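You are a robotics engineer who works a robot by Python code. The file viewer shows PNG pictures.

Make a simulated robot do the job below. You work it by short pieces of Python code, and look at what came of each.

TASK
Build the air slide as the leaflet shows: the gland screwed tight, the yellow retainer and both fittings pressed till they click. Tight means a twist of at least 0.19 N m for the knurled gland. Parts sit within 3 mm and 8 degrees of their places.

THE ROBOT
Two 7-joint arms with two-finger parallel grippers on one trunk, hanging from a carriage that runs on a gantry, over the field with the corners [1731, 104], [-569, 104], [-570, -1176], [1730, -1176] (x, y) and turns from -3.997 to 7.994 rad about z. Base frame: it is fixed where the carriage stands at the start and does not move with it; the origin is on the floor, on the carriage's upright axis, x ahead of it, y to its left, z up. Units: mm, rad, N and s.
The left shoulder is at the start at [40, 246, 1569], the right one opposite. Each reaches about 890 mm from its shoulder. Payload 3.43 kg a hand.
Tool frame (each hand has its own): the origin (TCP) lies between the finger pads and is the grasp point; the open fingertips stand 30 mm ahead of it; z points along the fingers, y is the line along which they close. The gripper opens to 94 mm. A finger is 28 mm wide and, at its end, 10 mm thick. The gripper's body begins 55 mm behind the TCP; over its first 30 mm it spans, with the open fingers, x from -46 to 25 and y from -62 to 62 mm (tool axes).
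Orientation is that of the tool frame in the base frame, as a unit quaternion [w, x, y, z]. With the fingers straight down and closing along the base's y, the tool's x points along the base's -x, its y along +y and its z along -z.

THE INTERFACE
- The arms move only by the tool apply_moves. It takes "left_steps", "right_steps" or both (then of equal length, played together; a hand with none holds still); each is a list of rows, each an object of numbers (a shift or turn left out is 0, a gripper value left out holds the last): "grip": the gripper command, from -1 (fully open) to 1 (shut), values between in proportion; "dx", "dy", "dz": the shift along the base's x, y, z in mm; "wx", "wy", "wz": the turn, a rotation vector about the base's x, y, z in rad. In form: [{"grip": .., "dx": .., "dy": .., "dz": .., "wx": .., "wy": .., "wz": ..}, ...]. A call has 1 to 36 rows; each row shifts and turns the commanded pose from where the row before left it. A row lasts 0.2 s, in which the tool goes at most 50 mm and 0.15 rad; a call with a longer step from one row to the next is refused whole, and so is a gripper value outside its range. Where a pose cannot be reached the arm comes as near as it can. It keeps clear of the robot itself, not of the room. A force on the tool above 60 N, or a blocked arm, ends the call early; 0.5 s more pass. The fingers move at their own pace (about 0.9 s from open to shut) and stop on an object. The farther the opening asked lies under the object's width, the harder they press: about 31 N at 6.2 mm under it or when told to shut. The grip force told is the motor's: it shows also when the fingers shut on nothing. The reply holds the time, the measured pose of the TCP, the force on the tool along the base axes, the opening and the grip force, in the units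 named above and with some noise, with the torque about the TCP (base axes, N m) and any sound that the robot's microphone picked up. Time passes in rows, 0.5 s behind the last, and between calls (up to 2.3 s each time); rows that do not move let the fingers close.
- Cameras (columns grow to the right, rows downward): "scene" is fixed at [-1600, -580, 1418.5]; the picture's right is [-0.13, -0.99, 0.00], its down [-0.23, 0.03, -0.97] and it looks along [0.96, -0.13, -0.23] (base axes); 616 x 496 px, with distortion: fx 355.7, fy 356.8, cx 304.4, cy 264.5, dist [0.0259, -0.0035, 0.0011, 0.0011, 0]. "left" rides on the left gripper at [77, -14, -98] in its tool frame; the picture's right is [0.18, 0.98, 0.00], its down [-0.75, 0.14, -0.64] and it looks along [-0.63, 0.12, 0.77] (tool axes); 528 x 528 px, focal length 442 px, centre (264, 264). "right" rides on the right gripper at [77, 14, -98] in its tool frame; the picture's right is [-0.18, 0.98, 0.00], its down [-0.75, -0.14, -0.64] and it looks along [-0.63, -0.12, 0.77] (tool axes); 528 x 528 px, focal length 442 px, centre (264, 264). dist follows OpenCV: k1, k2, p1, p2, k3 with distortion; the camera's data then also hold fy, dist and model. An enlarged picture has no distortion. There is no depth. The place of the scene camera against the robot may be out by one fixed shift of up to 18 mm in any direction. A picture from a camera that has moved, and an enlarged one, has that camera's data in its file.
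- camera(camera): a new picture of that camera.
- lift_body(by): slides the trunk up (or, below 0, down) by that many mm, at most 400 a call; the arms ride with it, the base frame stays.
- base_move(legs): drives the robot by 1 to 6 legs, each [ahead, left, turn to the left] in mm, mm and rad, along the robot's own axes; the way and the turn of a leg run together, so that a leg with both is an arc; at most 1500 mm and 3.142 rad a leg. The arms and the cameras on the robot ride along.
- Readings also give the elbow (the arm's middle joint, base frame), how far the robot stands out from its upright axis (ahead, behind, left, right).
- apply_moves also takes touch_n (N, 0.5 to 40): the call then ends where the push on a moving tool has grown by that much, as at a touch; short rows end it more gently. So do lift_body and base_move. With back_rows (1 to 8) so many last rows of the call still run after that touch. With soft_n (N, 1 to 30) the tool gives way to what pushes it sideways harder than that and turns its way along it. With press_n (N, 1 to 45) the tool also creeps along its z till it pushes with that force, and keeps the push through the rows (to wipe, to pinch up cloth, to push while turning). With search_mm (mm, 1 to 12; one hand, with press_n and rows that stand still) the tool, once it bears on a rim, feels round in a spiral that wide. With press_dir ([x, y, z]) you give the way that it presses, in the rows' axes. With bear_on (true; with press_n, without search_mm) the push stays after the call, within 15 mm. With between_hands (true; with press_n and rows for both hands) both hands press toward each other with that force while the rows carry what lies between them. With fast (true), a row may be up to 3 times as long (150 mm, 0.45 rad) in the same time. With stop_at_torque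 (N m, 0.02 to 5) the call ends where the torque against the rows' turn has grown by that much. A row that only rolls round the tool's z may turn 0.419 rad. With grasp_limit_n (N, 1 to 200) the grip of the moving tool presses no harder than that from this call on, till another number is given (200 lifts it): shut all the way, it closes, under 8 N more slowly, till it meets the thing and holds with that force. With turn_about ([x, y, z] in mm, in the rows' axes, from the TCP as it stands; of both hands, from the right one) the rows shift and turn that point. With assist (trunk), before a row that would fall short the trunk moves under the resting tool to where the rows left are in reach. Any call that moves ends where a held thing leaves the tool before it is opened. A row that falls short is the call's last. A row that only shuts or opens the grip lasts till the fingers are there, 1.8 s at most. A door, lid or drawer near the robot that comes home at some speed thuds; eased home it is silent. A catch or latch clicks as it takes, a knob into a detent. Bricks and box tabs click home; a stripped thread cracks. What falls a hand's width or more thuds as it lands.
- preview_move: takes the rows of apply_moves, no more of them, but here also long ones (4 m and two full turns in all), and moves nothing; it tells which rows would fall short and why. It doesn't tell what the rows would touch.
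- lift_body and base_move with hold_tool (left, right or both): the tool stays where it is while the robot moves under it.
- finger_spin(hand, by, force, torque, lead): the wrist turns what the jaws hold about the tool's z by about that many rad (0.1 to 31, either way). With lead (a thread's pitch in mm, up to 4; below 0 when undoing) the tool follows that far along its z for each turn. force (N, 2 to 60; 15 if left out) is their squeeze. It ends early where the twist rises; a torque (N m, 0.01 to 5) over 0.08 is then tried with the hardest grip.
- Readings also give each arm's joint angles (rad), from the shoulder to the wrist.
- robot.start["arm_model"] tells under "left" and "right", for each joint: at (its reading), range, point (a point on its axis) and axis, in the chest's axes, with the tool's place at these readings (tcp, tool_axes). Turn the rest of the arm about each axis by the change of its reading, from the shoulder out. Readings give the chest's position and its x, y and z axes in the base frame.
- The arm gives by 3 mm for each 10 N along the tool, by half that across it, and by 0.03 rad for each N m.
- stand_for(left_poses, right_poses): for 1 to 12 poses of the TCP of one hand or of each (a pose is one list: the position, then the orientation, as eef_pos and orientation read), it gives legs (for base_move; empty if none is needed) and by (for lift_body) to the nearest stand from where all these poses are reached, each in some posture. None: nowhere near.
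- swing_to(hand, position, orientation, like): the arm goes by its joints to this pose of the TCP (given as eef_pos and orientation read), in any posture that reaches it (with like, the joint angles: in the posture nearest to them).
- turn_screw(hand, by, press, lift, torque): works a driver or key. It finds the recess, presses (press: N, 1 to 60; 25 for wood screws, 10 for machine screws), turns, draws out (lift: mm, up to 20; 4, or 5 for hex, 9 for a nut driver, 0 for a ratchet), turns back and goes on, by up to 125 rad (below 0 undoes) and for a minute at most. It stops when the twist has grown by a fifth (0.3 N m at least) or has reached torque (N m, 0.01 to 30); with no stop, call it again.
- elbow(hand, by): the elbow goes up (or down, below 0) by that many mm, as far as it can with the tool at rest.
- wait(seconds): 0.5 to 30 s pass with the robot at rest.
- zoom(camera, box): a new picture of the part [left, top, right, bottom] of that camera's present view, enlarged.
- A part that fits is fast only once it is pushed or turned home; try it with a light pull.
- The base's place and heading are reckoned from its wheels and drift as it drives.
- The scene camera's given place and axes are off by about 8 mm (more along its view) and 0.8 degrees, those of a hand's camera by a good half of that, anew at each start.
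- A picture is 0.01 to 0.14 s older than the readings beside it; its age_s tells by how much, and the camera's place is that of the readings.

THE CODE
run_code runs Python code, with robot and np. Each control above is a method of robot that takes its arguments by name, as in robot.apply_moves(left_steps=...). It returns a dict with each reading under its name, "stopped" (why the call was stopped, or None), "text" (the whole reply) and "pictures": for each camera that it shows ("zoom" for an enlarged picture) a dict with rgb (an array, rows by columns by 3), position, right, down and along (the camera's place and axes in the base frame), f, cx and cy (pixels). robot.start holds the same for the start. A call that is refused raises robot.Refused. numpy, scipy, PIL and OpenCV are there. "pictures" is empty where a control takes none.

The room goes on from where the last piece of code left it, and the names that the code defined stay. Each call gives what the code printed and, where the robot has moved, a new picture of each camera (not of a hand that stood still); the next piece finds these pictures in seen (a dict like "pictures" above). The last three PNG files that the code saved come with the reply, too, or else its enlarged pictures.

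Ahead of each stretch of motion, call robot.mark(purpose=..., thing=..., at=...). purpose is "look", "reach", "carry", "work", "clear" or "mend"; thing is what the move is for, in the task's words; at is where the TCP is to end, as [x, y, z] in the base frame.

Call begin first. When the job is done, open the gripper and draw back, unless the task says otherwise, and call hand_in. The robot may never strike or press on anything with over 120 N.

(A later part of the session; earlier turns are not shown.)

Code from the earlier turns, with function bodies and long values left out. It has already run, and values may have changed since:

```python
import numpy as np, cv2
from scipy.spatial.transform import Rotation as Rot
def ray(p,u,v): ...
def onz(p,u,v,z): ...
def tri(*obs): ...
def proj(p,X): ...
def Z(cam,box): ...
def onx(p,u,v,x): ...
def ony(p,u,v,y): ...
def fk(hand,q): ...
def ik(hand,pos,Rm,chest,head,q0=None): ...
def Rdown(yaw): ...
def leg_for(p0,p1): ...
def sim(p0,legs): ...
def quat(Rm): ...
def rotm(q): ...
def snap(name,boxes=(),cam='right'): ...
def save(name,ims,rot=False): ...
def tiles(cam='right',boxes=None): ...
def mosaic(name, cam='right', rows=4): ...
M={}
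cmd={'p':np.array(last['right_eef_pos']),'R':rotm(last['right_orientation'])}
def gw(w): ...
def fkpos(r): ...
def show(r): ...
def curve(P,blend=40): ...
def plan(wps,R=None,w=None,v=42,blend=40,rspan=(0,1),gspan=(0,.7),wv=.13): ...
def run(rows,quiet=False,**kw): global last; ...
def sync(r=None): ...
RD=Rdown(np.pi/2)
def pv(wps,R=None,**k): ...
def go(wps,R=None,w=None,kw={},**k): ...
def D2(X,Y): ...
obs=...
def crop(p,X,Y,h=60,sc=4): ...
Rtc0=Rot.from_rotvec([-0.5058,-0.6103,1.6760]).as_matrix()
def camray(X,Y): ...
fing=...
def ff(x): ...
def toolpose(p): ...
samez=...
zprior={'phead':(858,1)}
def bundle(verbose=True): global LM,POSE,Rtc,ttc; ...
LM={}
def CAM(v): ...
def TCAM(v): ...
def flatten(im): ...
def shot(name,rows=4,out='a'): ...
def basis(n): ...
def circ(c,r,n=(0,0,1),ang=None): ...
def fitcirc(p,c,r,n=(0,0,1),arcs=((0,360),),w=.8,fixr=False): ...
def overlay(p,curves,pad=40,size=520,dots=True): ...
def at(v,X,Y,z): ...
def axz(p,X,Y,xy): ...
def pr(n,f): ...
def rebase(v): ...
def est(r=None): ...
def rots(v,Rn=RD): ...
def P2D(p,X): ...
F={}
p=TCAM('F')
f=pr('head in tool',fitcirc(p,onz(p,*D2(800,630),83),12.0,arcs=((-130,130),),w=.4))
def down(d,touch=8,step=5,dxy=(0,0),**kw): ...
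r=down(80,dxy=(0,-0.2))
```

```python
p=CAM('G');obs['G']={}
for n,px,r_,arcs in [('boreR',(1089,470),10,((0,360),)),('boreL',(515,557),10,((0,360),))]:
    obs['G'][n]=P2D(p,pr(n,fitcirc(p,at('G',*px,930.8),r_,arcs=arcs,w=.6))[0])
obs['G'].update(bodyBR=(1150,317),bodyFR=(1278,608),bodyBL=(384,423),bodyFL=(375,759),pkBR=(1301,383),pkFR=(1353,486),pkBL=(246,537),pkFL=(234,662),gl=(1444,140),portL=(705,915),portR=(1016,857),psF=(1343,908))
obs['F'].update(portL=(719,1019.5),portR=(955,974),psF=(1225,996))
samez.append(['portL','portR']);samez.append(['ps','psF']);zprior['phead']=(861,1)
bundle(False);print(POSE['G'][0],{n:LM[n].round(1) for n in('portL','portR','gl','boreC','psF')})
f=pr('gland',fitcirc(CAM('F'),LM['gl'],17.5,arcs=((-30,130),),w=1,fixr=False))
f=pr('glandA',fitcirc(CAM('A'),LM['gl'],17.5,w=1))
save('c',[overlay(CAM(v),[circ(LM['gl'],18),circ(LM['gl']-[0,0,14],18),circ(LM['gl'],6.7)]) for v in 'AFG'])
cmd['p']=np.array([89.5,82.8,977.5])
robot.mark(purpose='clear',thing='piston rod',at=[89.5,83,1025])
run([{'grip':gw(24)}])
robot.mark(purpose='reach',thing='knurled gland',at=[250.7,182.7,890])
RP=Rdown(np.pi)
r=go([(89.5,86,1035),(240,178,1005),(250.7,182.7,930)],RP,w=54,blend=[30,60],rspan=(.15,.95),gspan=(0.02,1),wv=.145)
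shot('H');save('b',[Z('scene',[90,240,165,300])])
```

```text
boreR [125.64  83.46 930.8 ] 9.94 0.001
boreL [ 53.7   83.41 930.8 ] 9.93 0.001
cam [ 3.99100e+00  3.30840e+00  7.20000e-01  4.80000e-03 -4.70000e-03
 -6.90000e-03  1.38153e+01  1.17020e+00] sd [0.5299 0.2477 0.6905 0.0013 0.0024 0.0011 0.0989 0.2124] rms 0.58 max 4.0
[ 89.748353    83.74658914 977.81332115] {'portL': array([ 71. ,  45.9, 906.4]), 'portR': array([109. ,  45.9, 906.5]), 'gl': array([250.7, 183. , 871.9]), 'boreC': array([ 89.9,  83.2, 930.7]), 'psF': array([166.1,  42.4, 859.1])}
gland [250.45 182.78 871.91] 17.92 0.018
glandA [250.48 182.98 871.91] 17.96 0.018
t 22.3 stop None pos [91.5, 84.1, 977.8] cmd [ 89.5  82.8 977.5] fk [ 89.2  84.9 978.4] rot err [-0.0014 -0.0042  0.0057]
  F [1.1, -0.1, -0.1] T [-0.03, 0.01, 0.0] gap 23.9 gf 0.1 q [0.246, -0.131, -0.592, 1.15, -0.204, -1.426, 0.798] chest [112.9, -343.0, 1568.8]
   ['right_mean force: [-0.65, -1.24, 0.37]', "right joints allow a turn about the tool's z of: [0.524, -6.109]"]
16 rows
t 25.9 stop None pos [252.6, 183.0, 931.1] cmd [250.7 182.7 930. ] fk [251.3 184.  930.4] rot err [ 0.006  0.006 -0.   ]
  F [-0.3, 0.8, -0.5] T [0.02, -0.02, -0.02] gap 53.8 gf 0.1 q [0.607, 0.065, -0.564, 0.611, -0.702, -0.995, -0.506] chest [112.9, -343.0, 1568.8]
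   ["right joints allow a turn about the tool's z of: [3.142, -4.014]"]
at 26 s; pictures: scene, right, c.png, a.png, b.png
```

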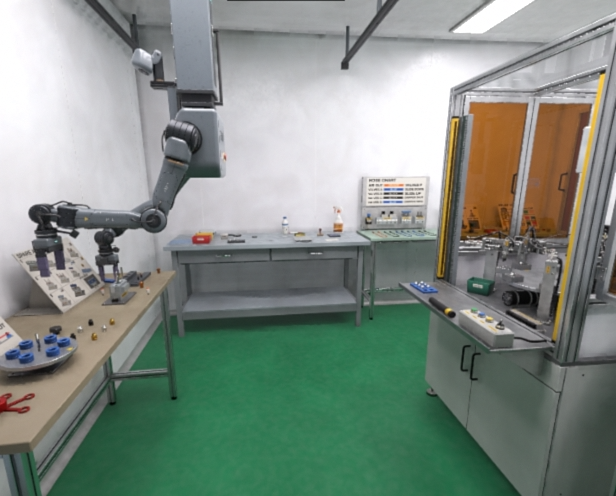

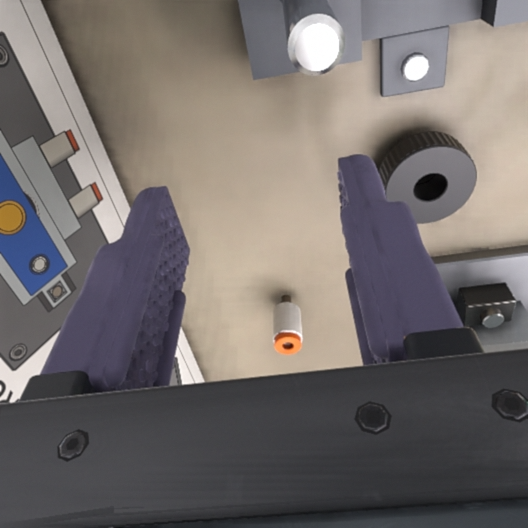

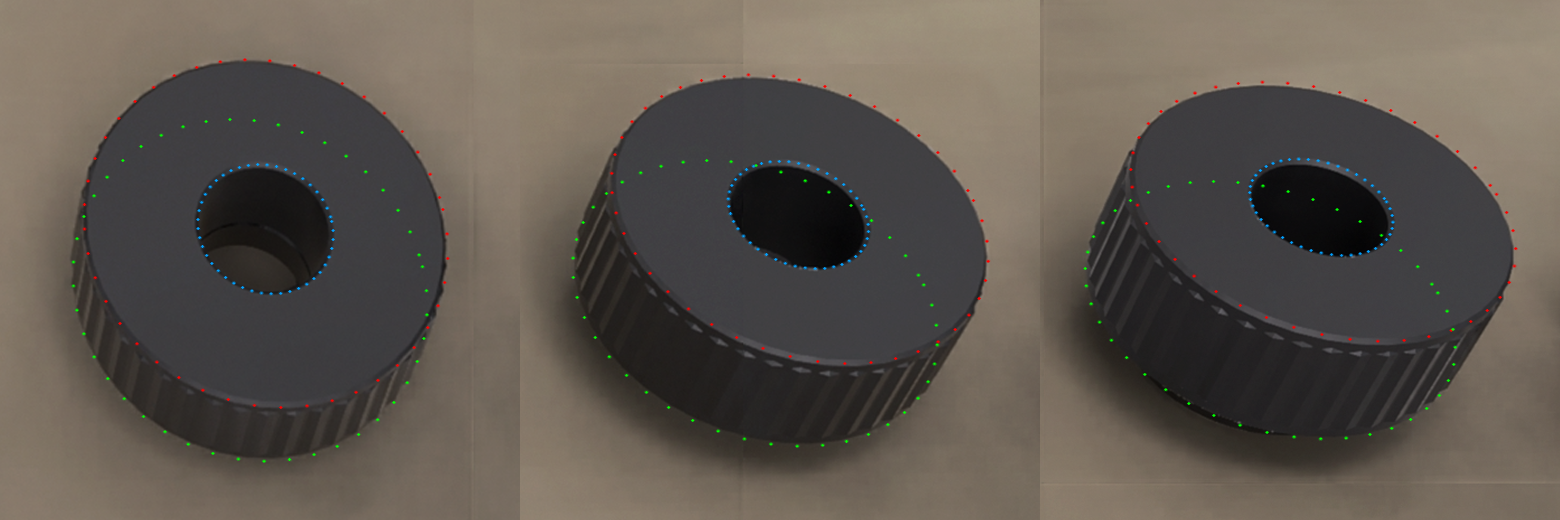

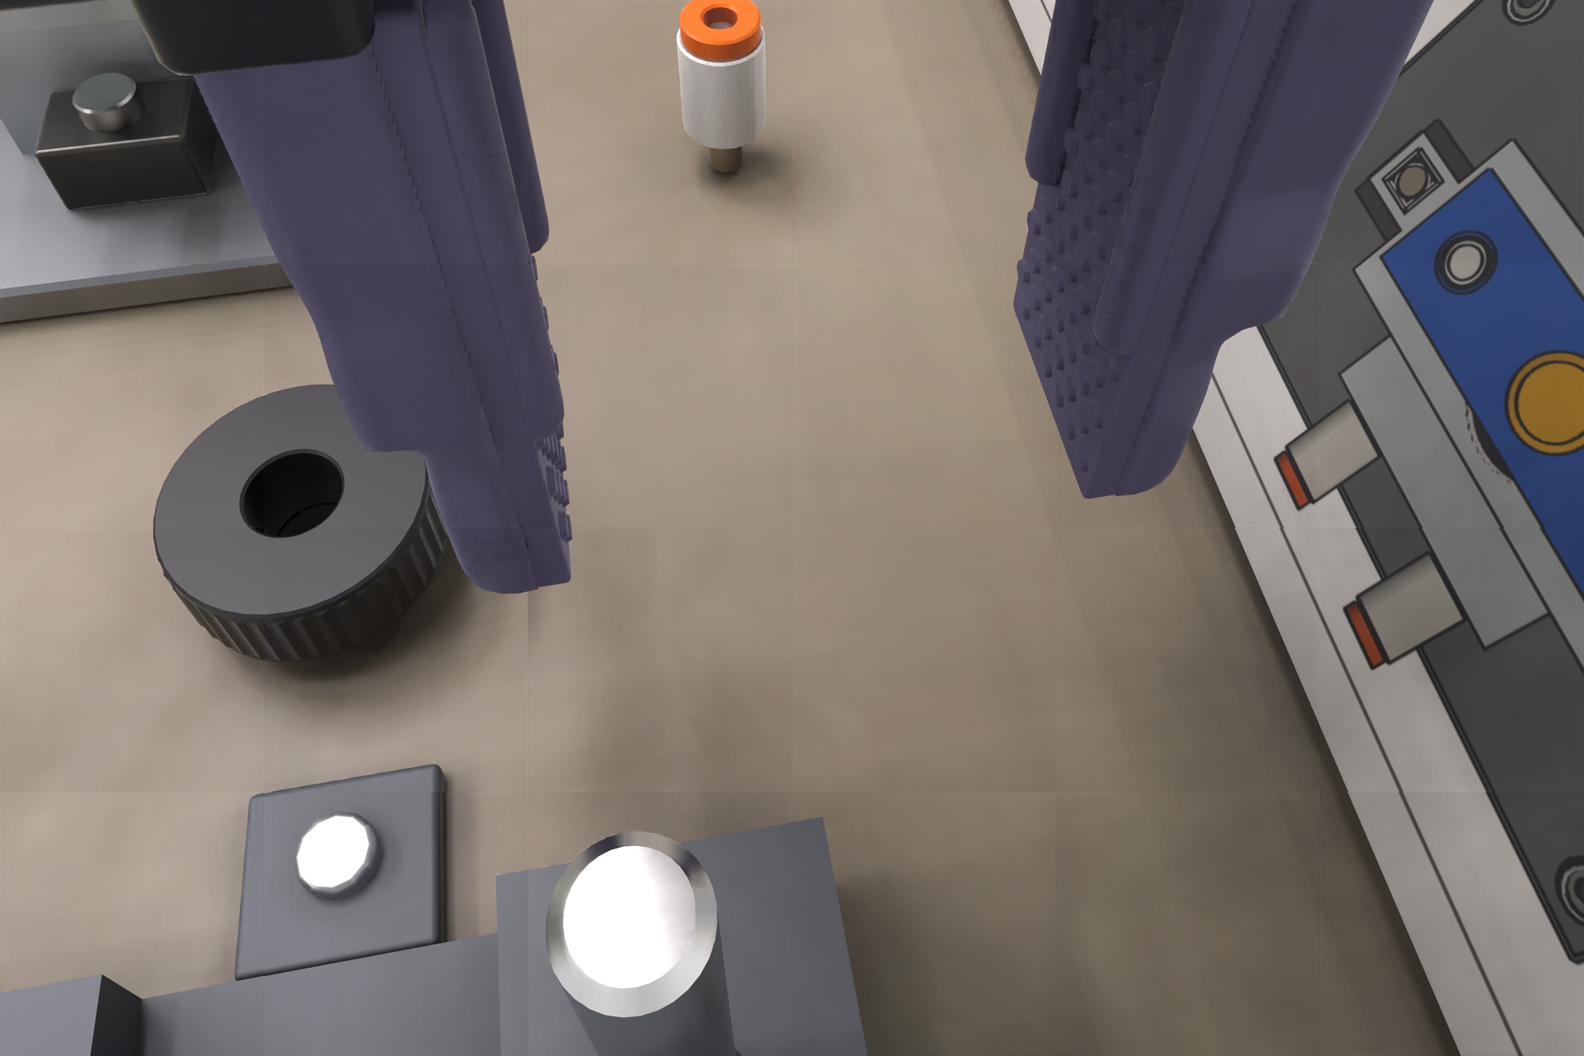

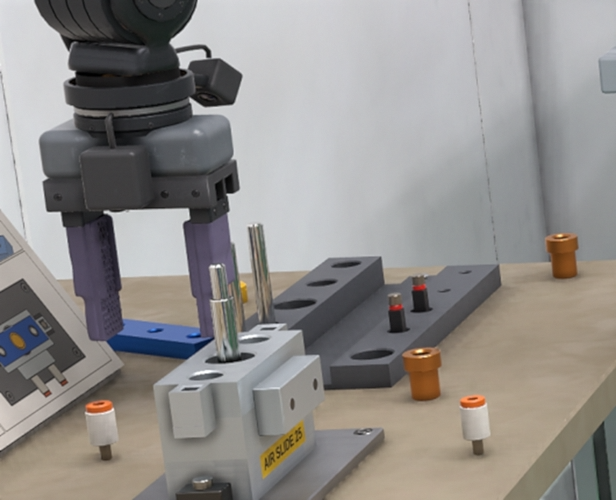

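```python
obs['H']=dict(scL=(336,854),bl=(822,817),bfl=(496,876),rod1=(629,917),fit2=(720,17))
fing+= [((1,-1,53.8),(1086,500)),((-1,-1,53.8),(1013,305.5)),((1,1,53.8),(571.5,581))]
bundle()
rots('H',RP)
p=CAM('H');c=at('H',292,493,LM['gl'][2]);f=pr('gland hole',fitcirc(p,c,6.8,w=.4));f2=pr('gland',fitcirc(p,c,17.5,arcs=((170,400),),w=.6))
zz=Z('right',[360,110,490,240])
save('a',[overlay(p,[circ(*f[:2]),circ(*f2[:2]),circ(f[0]-[0,0,14],18)]),zz['rgb'][::-1,::-1]])
```

```text
cam [ 3.51680e+00  3.04650e+00  1.35130e+00  3.60000e-03 -4.40000e-03
 -7.00000e-03  1.37191e+01  9.64900e-01] sd [0.3963 0.1964 0.4584 0.001  0.0017 0.001  0.0744 0.1351] rms 0.65 max 4.0
B [ 273.8   53.4 1128.4] [ 3.298e-01  6.740e-02  6.400e-03 -1.000e-04 -3.000e-04 -0.000e+00] eef [273.9, 53.6, 1128.8]
C [ 299.5   42.5 1116.9] [-1.237e-01  3.108e-01  1.320e-02  2.000e-04  2.000e-04 -2.000e-04] eef [300.9, 41.9, 1117.5]
D [ 462.9  -24.  1023. ] [-4.127e-01 -1.190e-02  1.796e-01  2.000e-04  2.000e-04  7.000e-04] eef [464.9, -23.8, 1023.7]
A [ 181.5  115.  1148.8] [ 6.836e-01 -1.581e-01  6.084e-01  0.000e+00 -5.000e-04 -3.000e-04] eef [182.1, 115.6, 1148.1]
E [468.9 -20.4 942.6] [ 8.790e-02 -1.753e-01 -5.551e-01 -4.000e-04 -2.000e-04 -1.000e-04] eef [469.2, -19.5, 943.5]
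F [  90.    82.1 1044.1] [-0.161   0.0104  0.1431  0.0006 -0.0003 -0.0003] eef [91.1, 82.1, 1044.4]
G [ 89.8  83.7 977.9] [ 3.296e-01 -2.734e-01 -1.580e-02  2.000e-04  3.000e-04 -1.000e-04] eef [89.6, 84.5, 977.9]
H [251.3 183.9 930. ] [-8.118e-01  2.397e-01 -3.866e-01 -9.000e-04 -7.000e-04  1.000e-04] eef [252.6, 183.0, 931.1]
{'bfl': (285.0, 143.7, 875.0), 'bfr': (534.5, 143.8, 875.1), 'big': (309.9, 81.3, 865.7), 'bl': (285.1, 179.3, 875.2), 'bodyBL': (38.1, 105.8, 930.0), 'bodyBR': (142.1, 105.5, 930.1), 'bodyFL': (38.2, 61.8, 930.1), 'bodyFR': (142.1, 61.8, 929.9), 'boreC': (90.0, 83.7, 930.1), 'boreL': (54.1, 83.7, 930.1), 'boreR': (126.0, 83.7, 930.1), 'br': (534.7, 179.2, 875.1), 'bush1': (260.0, 35.8, 878.1), 'bush2': (554.8, 25.3, 878.1), 'fit2': (157.8, 186.5, 884.7), 'gl': (250.8, 183.5, 871.0), 'h1': (464.8, 81.5, 865.8), 'h2': (514.7, 81.7, 865.6), 'h5': (514.6, 161.0, 875.1), 'lc': (343.7, 246.4, 856.9), 'phead': (468.5, -20.2, 861.0), 'pkBL': (22.1, 91.7, 930.1), 'pkBR': (158.0, 91.5, 930.2), 'pkFL': (22.1, 75.6, 930.1), 'pkFR': (158.0, 75.6, 930.0), 'plBL': (5.8, 133.3, 857.6), 'plBR': (174.5, 132.9, 857.8), 'portL': (71.1, 46.3, 905.9), 'portR': (109.1, 46.3, 905.9), 'ps': (166.0, 124.9, 858.7), 'psF': (166.0, 42.8, 858.7), 'ptop': (468.5, -20.2, 951.3), 'rod1': (310.1, 161.6, 944.0), 'rod2': (359.7, 161.6, 943.9), 's1': (364.6, 81.7, 890.6), 's2': (414.6, 81.7, 890.6), 'scL': (273.1, 121.9, 856.5), 'scR': (547.1, 122.0, 856.5), 'y1': (411.3, 298.2, 863.3), 'y2': (437.1, 284.8, 863.3), 'yh1': (384.8, 216.1, 863.3)}
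H [5.2 4.4 1.1] [6. 6. 0.] [4.2 3.9 0.8] [-0.003, 1.0, 0.0, -0.003]
gland hole [229.91 117.87 871.03] 6.83 0.016
gland [229.89 117.84 871.03] 17.57 0.02
at 26 s; pictures: a.png
```

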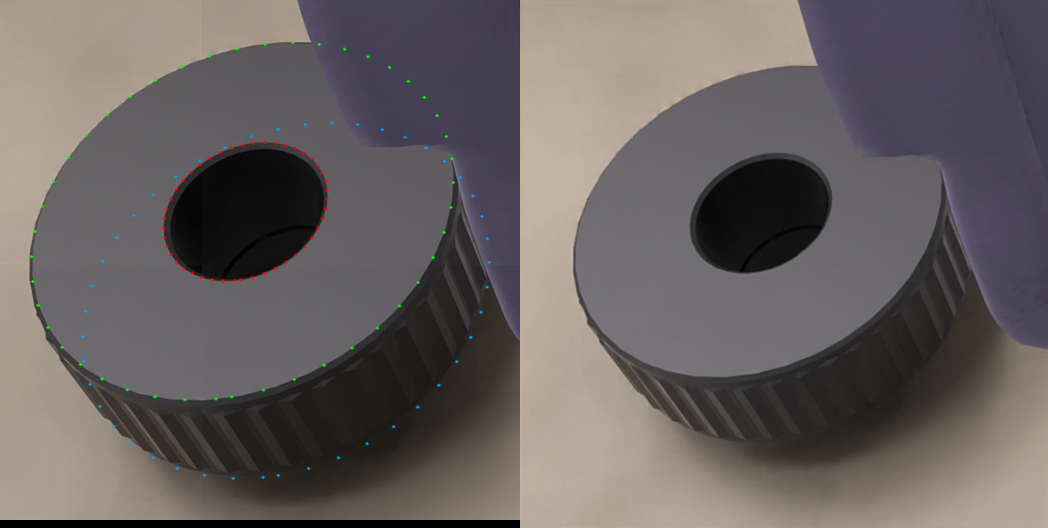

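```python
zprior['phead']=(860,1)
robot.mark(purpose='reach',thing='knurled gland',at=[229.9,117.9,890])
r=go([(229.6,117.1,922),(229.6,117.1,890)],v=24,blend=18)
shot('I');rots('I',RP);print(toolpose(M['I'])[0])
p=CAM('I');f=pr('gland hole',fitcirc(p,(229.9,117.85,871),6.8,w=1));f2=pr('gland',fitcirc(p,f[0],17.55,arcs=((-60,200),),w=.3))
t,Rm=toolpose(M['I']);print('in tool',Rm.T@(f[0]-t))
```

```text
7 rows
t 27.8 stop None pos [231.1, 117.9, 900.3] cmd [229.6 117.1 890. ] fk [230.  119.1 900.4] rot err [-0.018  0.006  0.004]
  F [0.6, -8.2, 30.2] T [-1.18, -0.01, 0.02] gap 55.2 gf 4.6 q [0.449, 0.098, -0.628, 0.796, -0.705, -1.019, -0.405] chest [113.3, -343.1, 1569.3]
   ["right joints allow a turn about the tool's z of: [2.269, -4.189]"]
I [-21.    4.6   5.6] [-18.   6.   4.] [-18.5   4.8   3.8] [0.009, 1.0, 0.002, -0.003]
[230.74686453 118.16175166 900.21508337]
gland hole [229.78 118.32 871.  ] 6.27 0.138
gland [230.04 118.3  871.  ] 17.53 0.165
in tool [-0.8110003  -0.72703987 29.21111962]
at 28 s; pictures: scene, right, a.png
```

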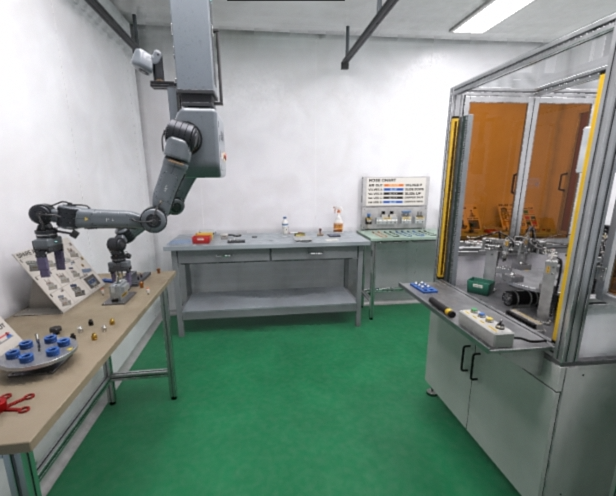

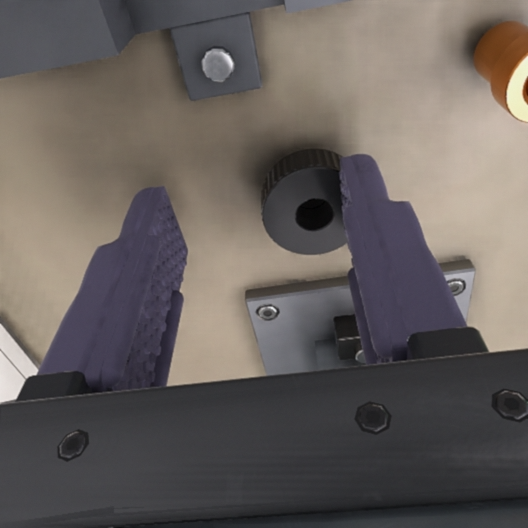

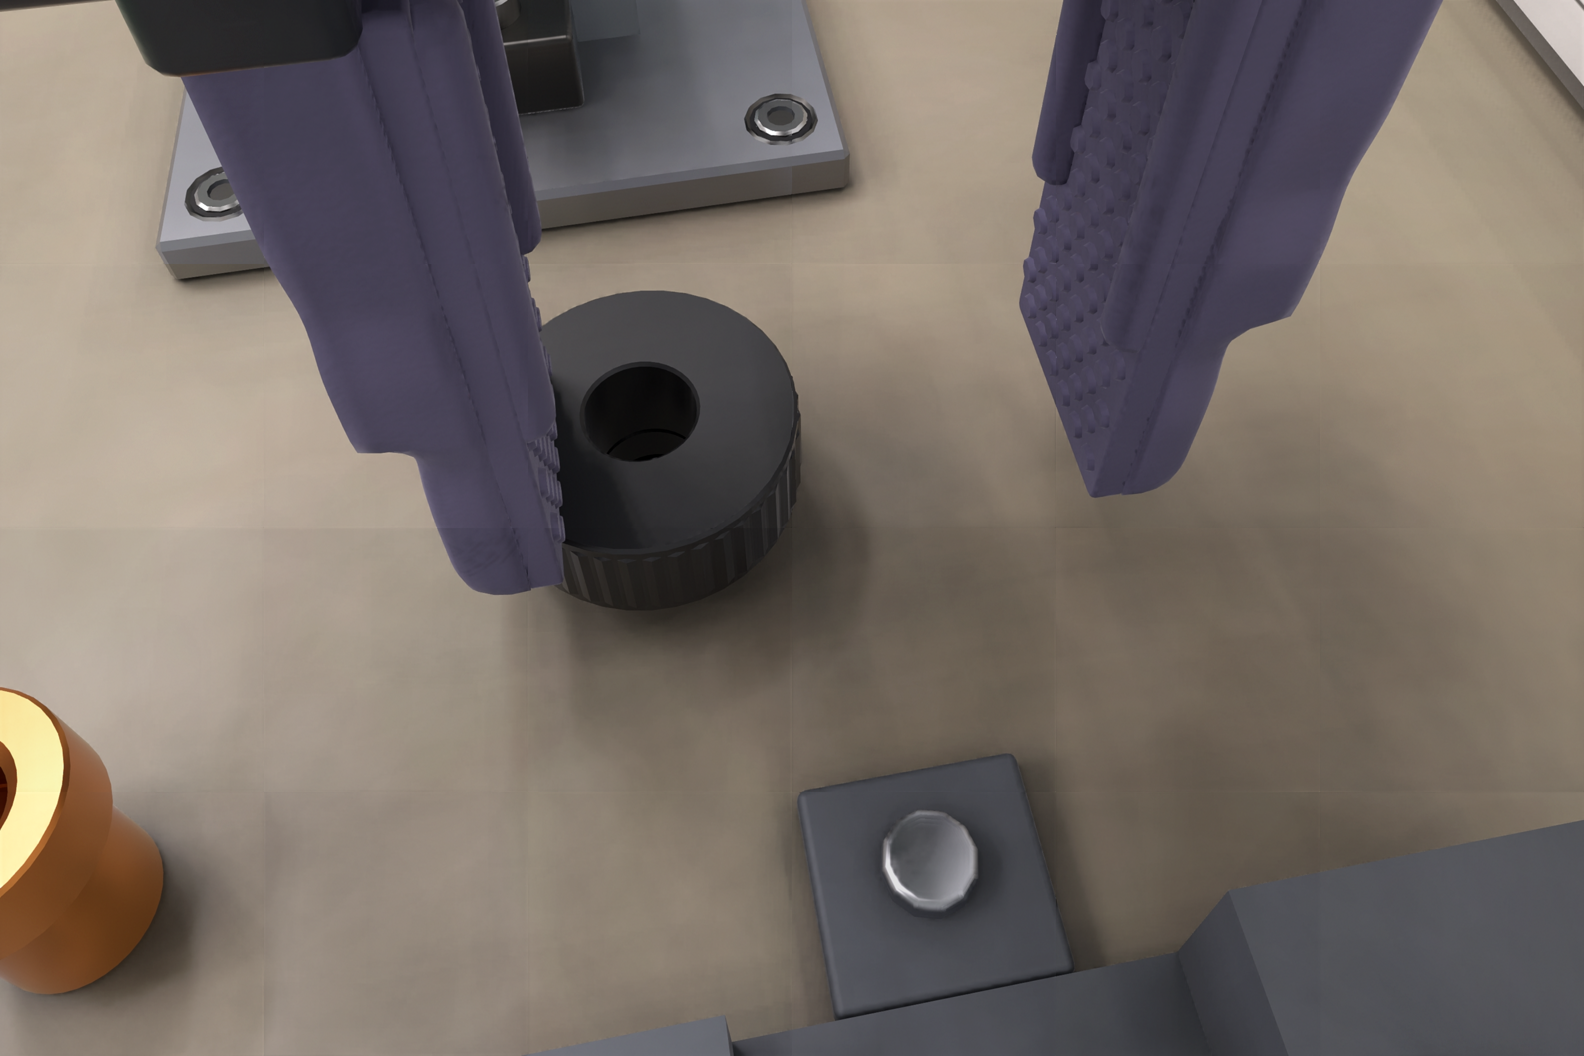

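```python
p=CAM('I');f=pr('gland hole',fitcirc(p,at('I',640,411,871),6.8,w=.4));print('scL',at('I',930,860,856.5),LM['scL'])
robot.mark(purpose='mend',thing='knurled gland',at=[float(f[0][0]),float(f[0][1]),890])
r=run([dict(dz=7),dict(dz=8),dict(dz=5)])
shot('J');rots('J',RP);print(toolpose(M['J'])[0])
p=CAM('J');f=pr('gland hole',fitcirc(p,f[0],6.8,w=1));f2=pr('gland',fitcirc(p,f[0],17.55,arcs=((0,200),),w=.3))
save('b',[overlay(p,[circ(*f[:2]),circ(*f2[:2])])])
```

```text
gland hole [224.48  98.92 871.  ] 6.87 0.001
scL [273.94030752 121.7385028  856.5       ] [273.11400982 121.86021933 856.51627787]
t 28.9 stop None pos [230.7, 117.9, 909.5] cmd [229.6 117.1 910. ] fk [230.6 117.7 909.3] rot err [0.008 0.    0.002]
  F [0.5, -0.7, 0.3] T [0.01, 0.0, 0.0] gap 53.7 gf 0.1 q [0.417, 0.126, -0.628, 0.89, -0.721, -1.051, -0.37] chest [112.9, -343.0, 1568.7]
   ["right joints allow a turn about the tool's z of: [2.618, -4.189]"]
J [ 6.  -0.3  3.8] [ 8. -0.  2.] [ 5.4 -0.5  2.1] [-0.004, 1.0, 0.001, 0.0]
[230.63377465 117.70966472 909.35976797]
gland hole [223.74  98.77 871.  ] 6.51 0.042
gland [223.63  98.77 871.  ] 17.91 0.012
at 29 s; pictures: scene, right, a.png, b.png
```

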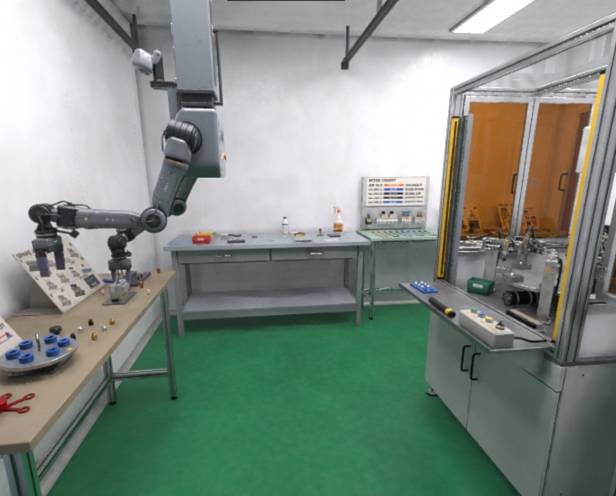

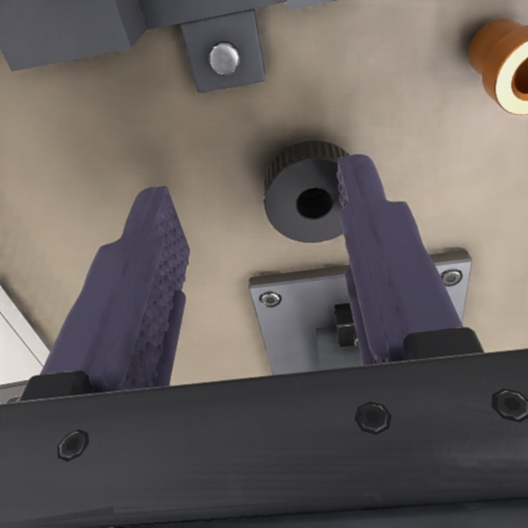

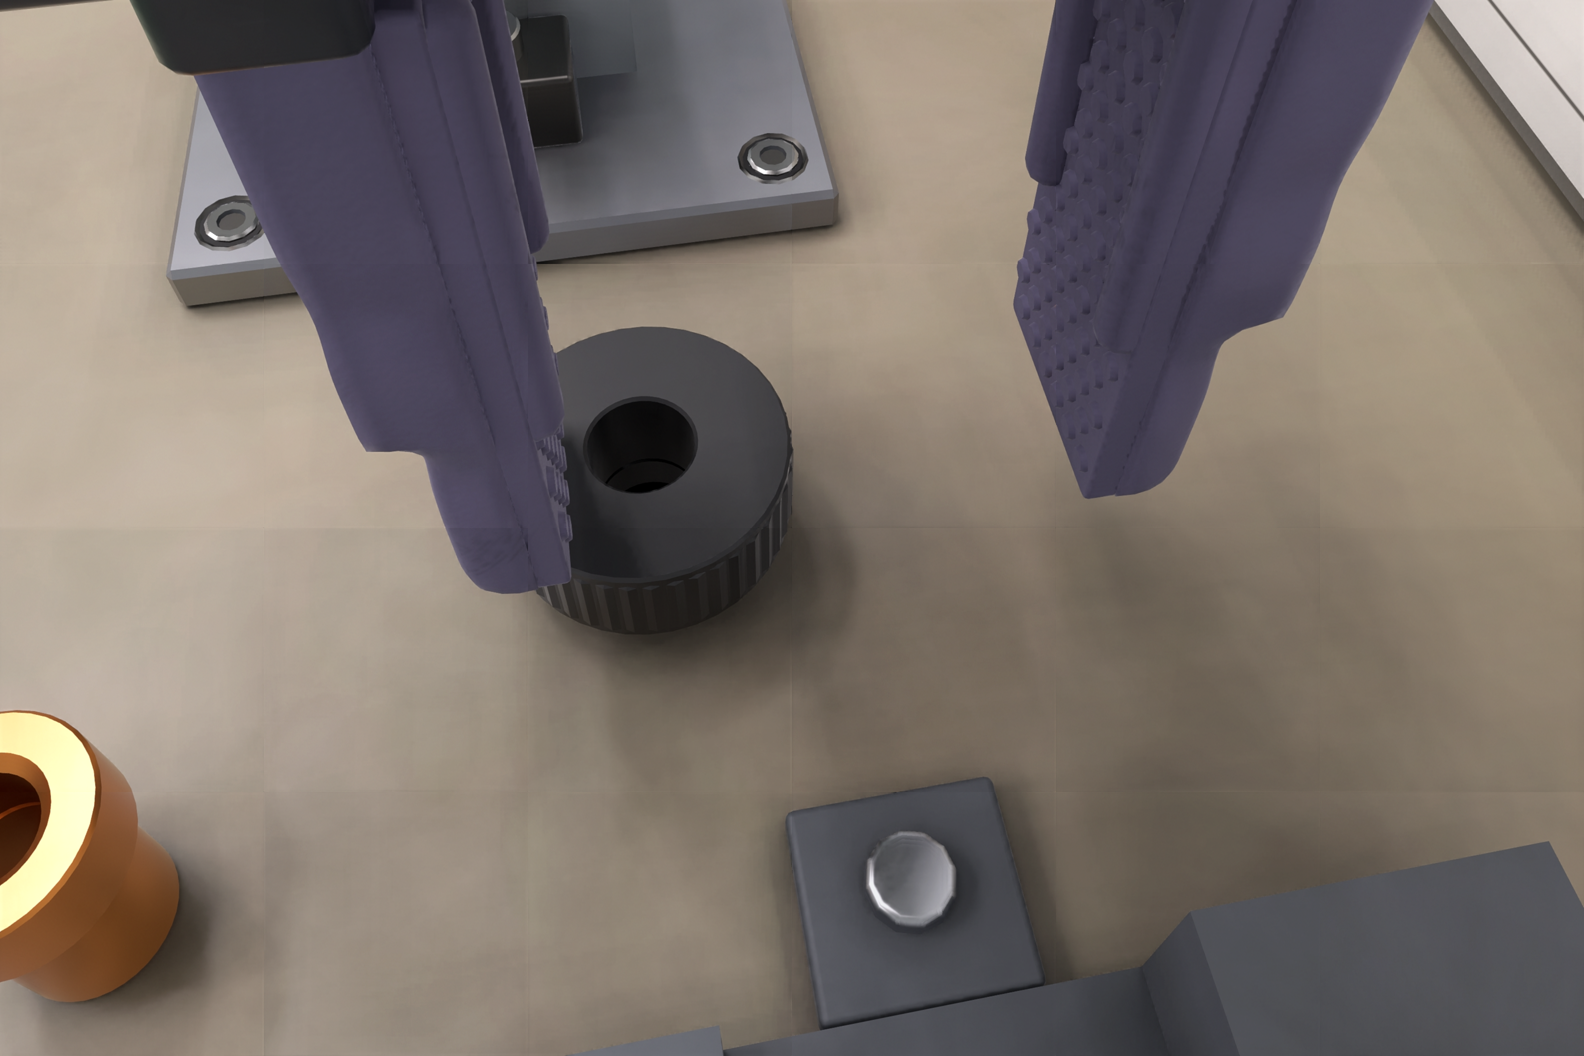

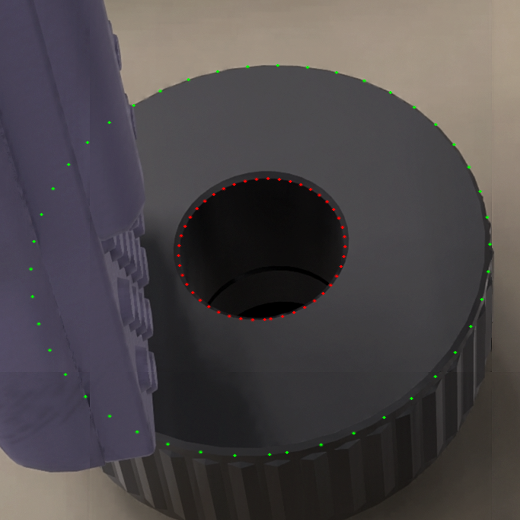

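```python
p=CAM('J');f=pr('gland hole',fitcirc(p,(224,98.8,871),6.85,w=.25))
t,Rm=toolpose(M['J']);d=f[0][:2]-t[:2]
robot.mark(purpose='reach',thing='knurled gland',at=[223.9,98.8,890])
xy=cmd['p'][:2]+d
r=go([(*xy,909),(*xy,890)],v=6,blend=6,kw=dict(touch_n=6))
shot('K');t,Rm=toolpose(M['K']);print(t)
p=CAM('K');f=pr('gland hole',fitcirc(p,f[0],6.85,w=1));o=Rm.T@(f[0]-t);print('in tool',o)
save('b',[overlay(p,[circ(*f[:2]),circ(f[0],17.55)])])
```

```text
gland hole [223.74  98.78 871.  ] 6.51 0.039
9 rows
t 31.1 stop None pos [223.2, 100.1, 889.7] cmd [222.7  98.2 890. ] fk [222.9  98.9 890. ] rot err [0.006 0.002 0.002]
  F [0.0, 0.5, 0.8] T [-0.02, -0.04, -0.02] gap 53.7 gf 0.1 q [0.391, 0.124, -0.682, 0.878, -0.66, -1.011, -0.377] chest [112.9, -343.1, 1568.8]
   ["right joints allow a turn about the tool's z of: [2.443, -4.189]"]
[223.86807232  98.9805378  889.78663242]
gland hole [223.82  99.9  871.  ] 6.45 0.011
in tool [-0.02785011 -0.81281242 18.79163876]
at 31 s; pictures: scene, right, a.png, b.png
```

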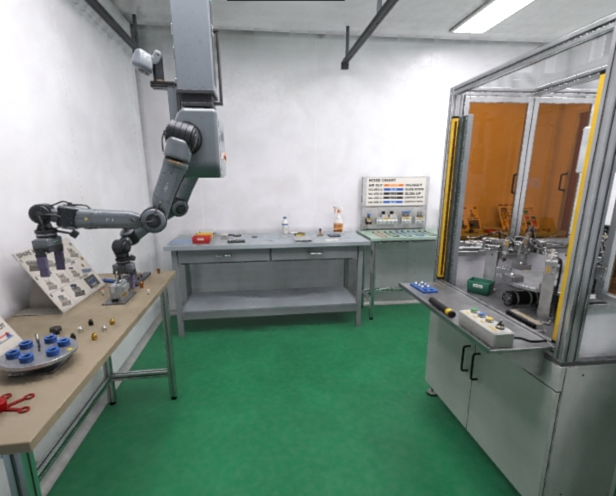

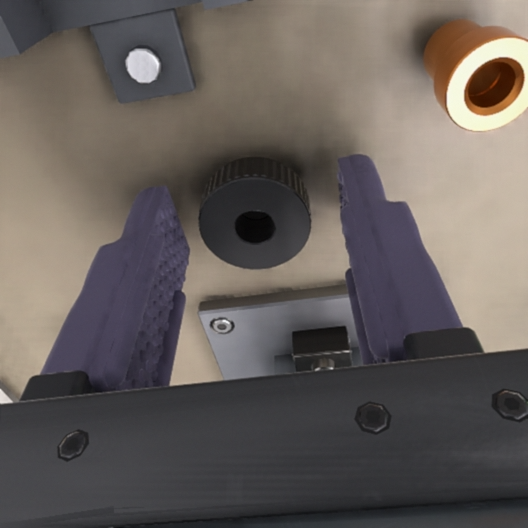

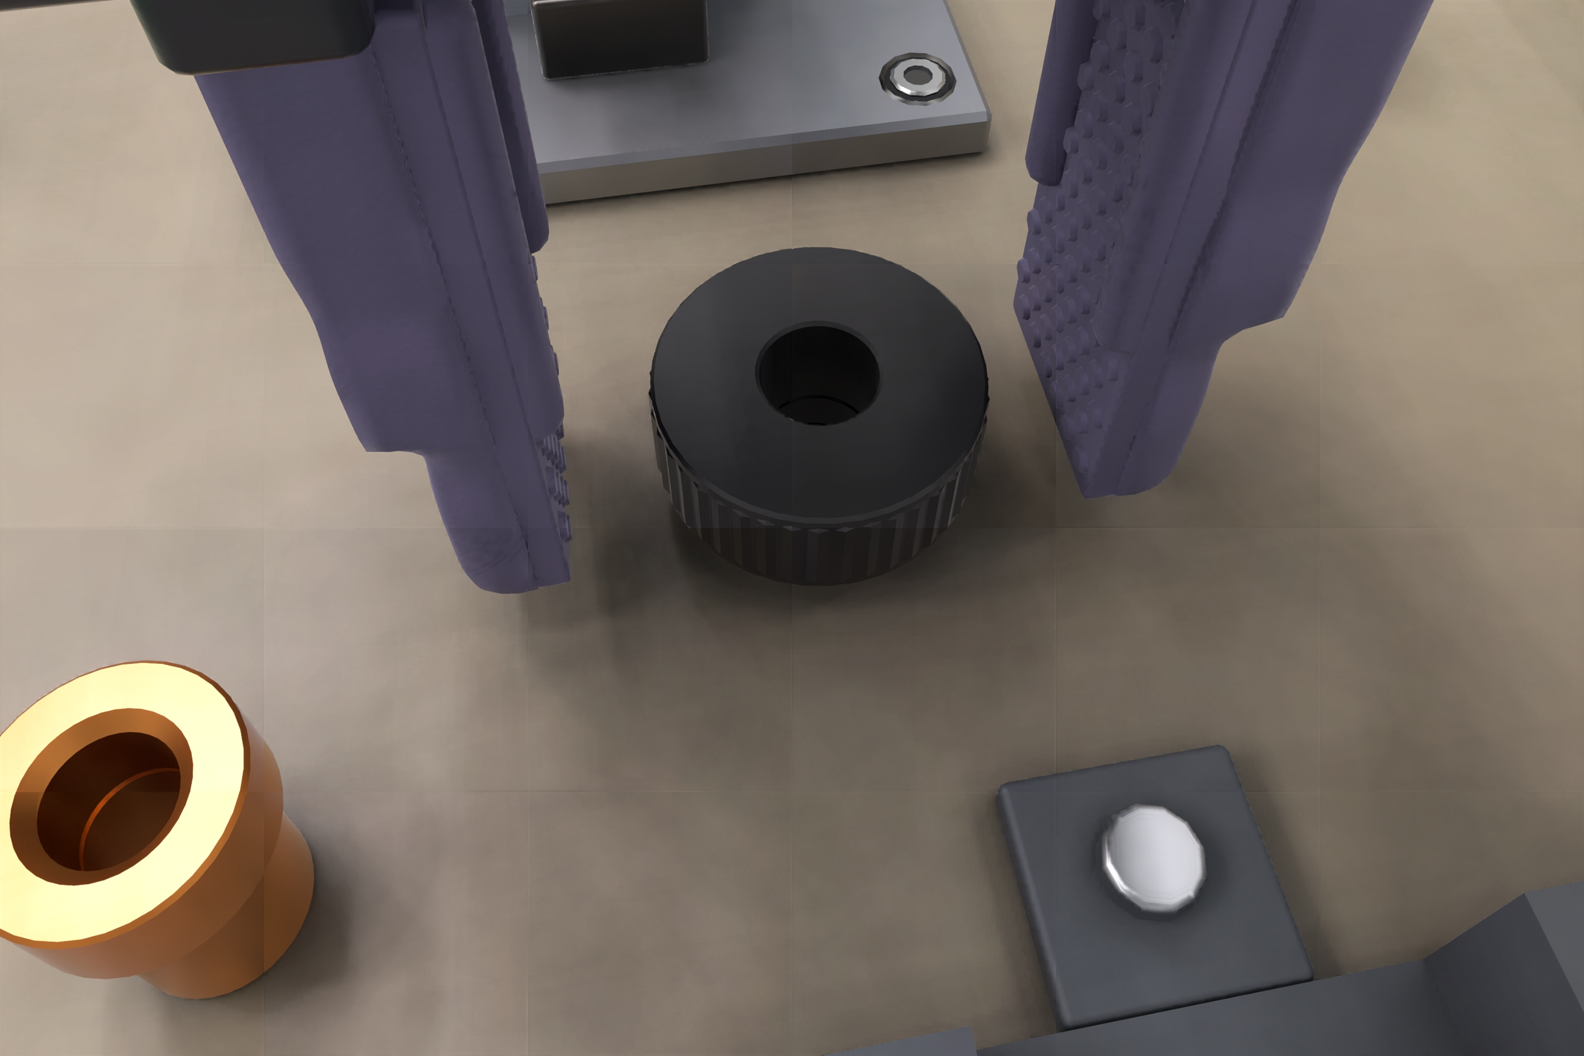

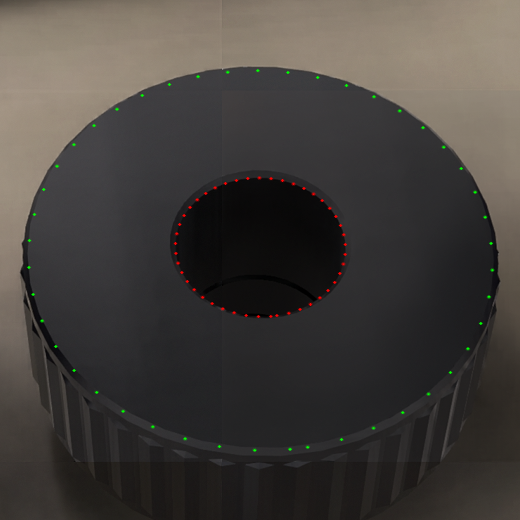

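```python
r=run([{'grip':1}])
assert 32<r['right_finger_gap']<38
robot.mark(purpose='carry',thing='knurled gland',at=[90,83.7,968])
r=go([(222.7,98.2,930),(170,92,1046),(90,83.2,1038)],blend=[30,60],v=36)
shot('L');rots('L',RP);print(toolpose(M['L'])[0]);save('b',[Z('scene',[95,250,145,290])])
```

```text
t 32.5 stop None pos [223.1, 100.3, 889.9] cmd [222.7  98.2 890. ] fk [222.9  99.  890. ] rot err [0.008 0.    0.004]
  F [-1.2, -0.2, 0.1] T [-0.02, 0.02, 0.0] gap 33.7 gf 30.7 q [0.391, 0.124, -0.682, 0.878, -0.66, -1.011, -0.377] chest [112.9, -343.0, 1568.8]
   ['right_mean force: [-0.21, 0.07, 0.23]', "right joints allow a turn about the tool's z of: [2.443, -4.189]"]
9 rows
t 34.6 stop None pos [93.4, 86.6, 1040.3] cmd [  90.    83.2 1038. ] fk [  91.6   85.3 1039. ] rot err [0.002 0.002 0.004]
  F [0.8, 0.6, -0.8] T [-0.01, 0.02, -0.01] gap 33.7 gf 30.4 q [0.314, -0.15, -0.443, 1.223, -1.037, -1.566, -0.075] chest [112.9, -343.0, 1568.8]
   ["right joints allow a turn about the tool's z of: [3.142, -4.538]"]
L [0.7 2.1 3.4] [2. 2. 4.] [1.4 0.9 3.5] [-0.001, 1.0, 0.002, -0.001]
[  92.06823993   85.09287707 1039.3604149 ]
at 35 s; pictures: scene, right, a.png, b.png
```

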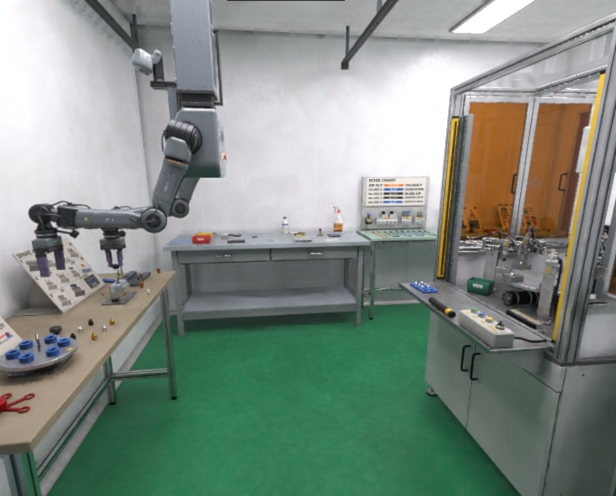

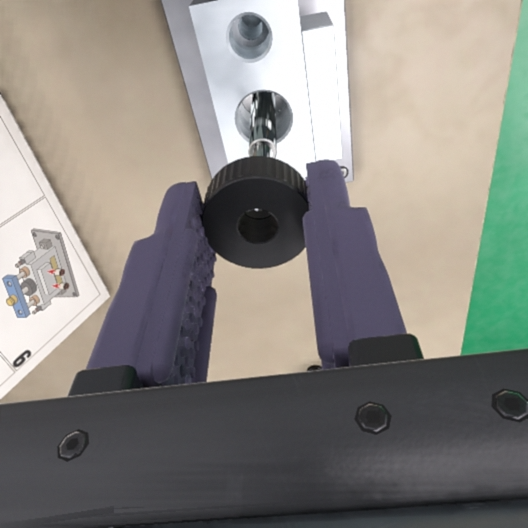

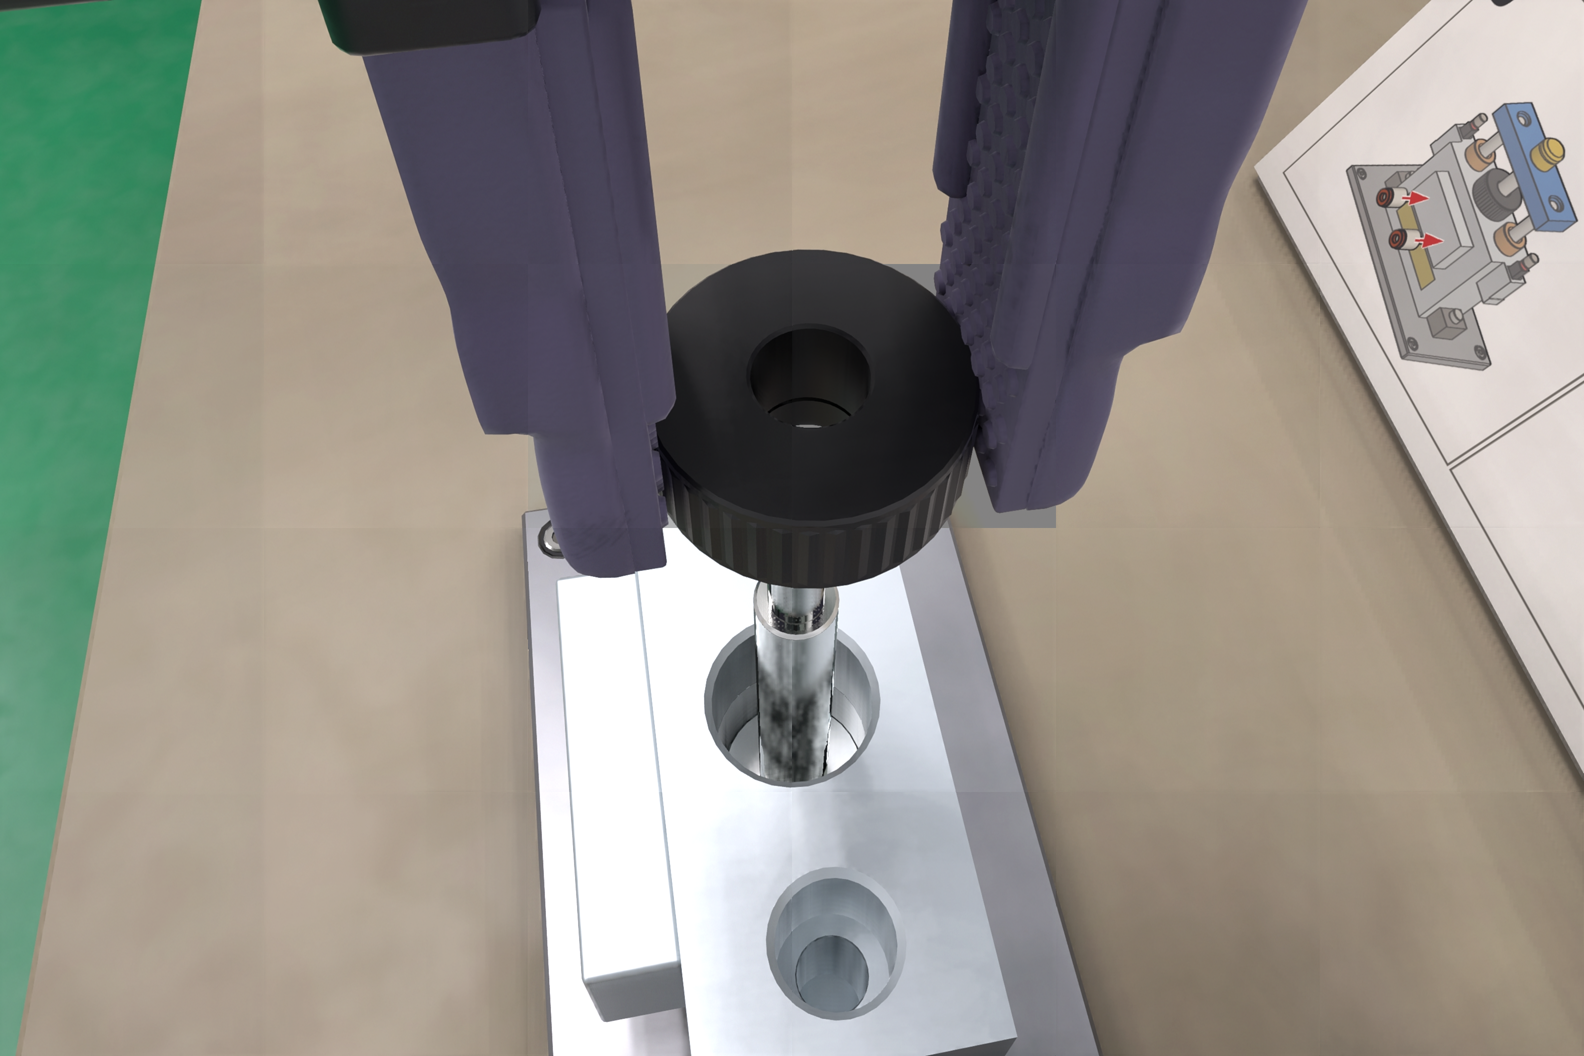

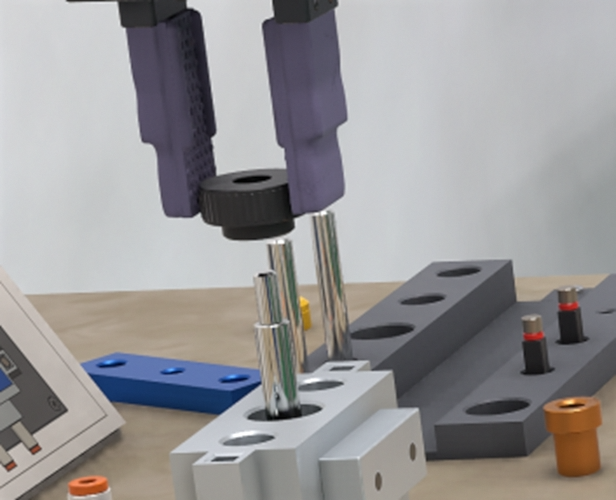

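```python
print(M['L']['position'],seen['right']['position'],robot.camera(camera='right')['pictures']['right']['position'])
shot('L2',out='c')
for v in('L','L2'):
    p=CAM(v);o={}
    for n,px,r_,arcs in [('boreR',(835,942),10,((0,360),)),('boreC',(792,702),14.05,((-130,130),))]:
        o[n]=P2D(p,pr(n,fitcirc(p,at(v,*px,930.1),r_,arcs=arcs,w=.6))[0])
    print(o)
obs['L2']=o;obs['L2'].update(bodyBR=(1016,1038))
obs['J']=dict(scL=(911,874),ps=(772,154),psF=(231,220));obs['K']=dict(scL=(1154,854),ps=(917,74),bush1=P2D(CAM('K'),fitcirc(CAM('K'),at('K',103,795,878),6.7,w=.4)[0]))
bundle(False);print(POSE['L2'][0],{n:LM[n].round(1) for n in('portL','portR','gl','boreC','boreL','boreR','bush1','bush2')})
p=TCAM('L2');f=pr('gland in tool',fitcirc(p,onz(p,*D2(809,374),19.3),17.8,arcs=((130,230),(-50,50)),w=.6))
p2=CAM('L2');f2=pr('shoulder',fitcirc(p2,at('L2',796,603,965),5.6,arcs=((-100,100),),w=.4))
save('a',[overlay(p,[circ(*f[:2]),circ(f[0],6.85)]),overlay(p2,[circ(*f2[:2])])])
```

```text
[ 168.4   69.5 1136.6] [ 168.4   69.5 1136.6] [ 168.4   69.5 1136.6]
boreR [126.1   83.72 930.1 ] 9.96 0.002
boreC [ 90.06  83.74 930.1 ] 14.04 0.016
{'boreR': (np.float64(835.6756179102462), np.float64(940.5354004046083)), 'boreC': (np.float64(791.7073112296044), np.float64(697.2798700783494))}
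boreR [126.1   83.72 930.1 ] 9.96 0.001
boreC [ 90.06  83.74 930.1 ] 14.04 0.016
{'boreR': (np.float64(835.672000220477), np.float64(940.531020457407)), 'boreC': (np.float64(791.7159716285596), np.float64(697.2881977096044))}
cam [ 3.59110e+00  3.02840e+00  1.44980e+00  3.50000e-03 -5.20000e-03
 -7.10000e-03  1.37206e+01  9.52800e-01] sd [0.3065 0.1834 0.3232 0.0009 0.0013 0.0009 0.0636 0.104 ] rms 0.65 max 4.4
[  92.01259908   85.11779082 1039.29498356] {'portL': array([ 71.1,  46.4, 906. ]), 'portR': array([109.1,  46.4, 906. ]), 'gl': array([250.8, 183.6, 871.3]), 'boreC': array([ 90.1,  83.7, 930.3]), 'boreL': array([ 54.2,  83.7, 930.2]), 'boreR': array([126. ,  83.7, 930.2]), 'bush1': array([260.1,  35.3, 880.1]), 'bush2': array([553.5,  23.9, 880.1])}
gland in tool [-0.5   0.19 19.3 ] 17.74 0.034
shoulder [ 90.23  84.12 965.  ] 6.02 0.018
at 35 s; pictures: c.png, a.png
```

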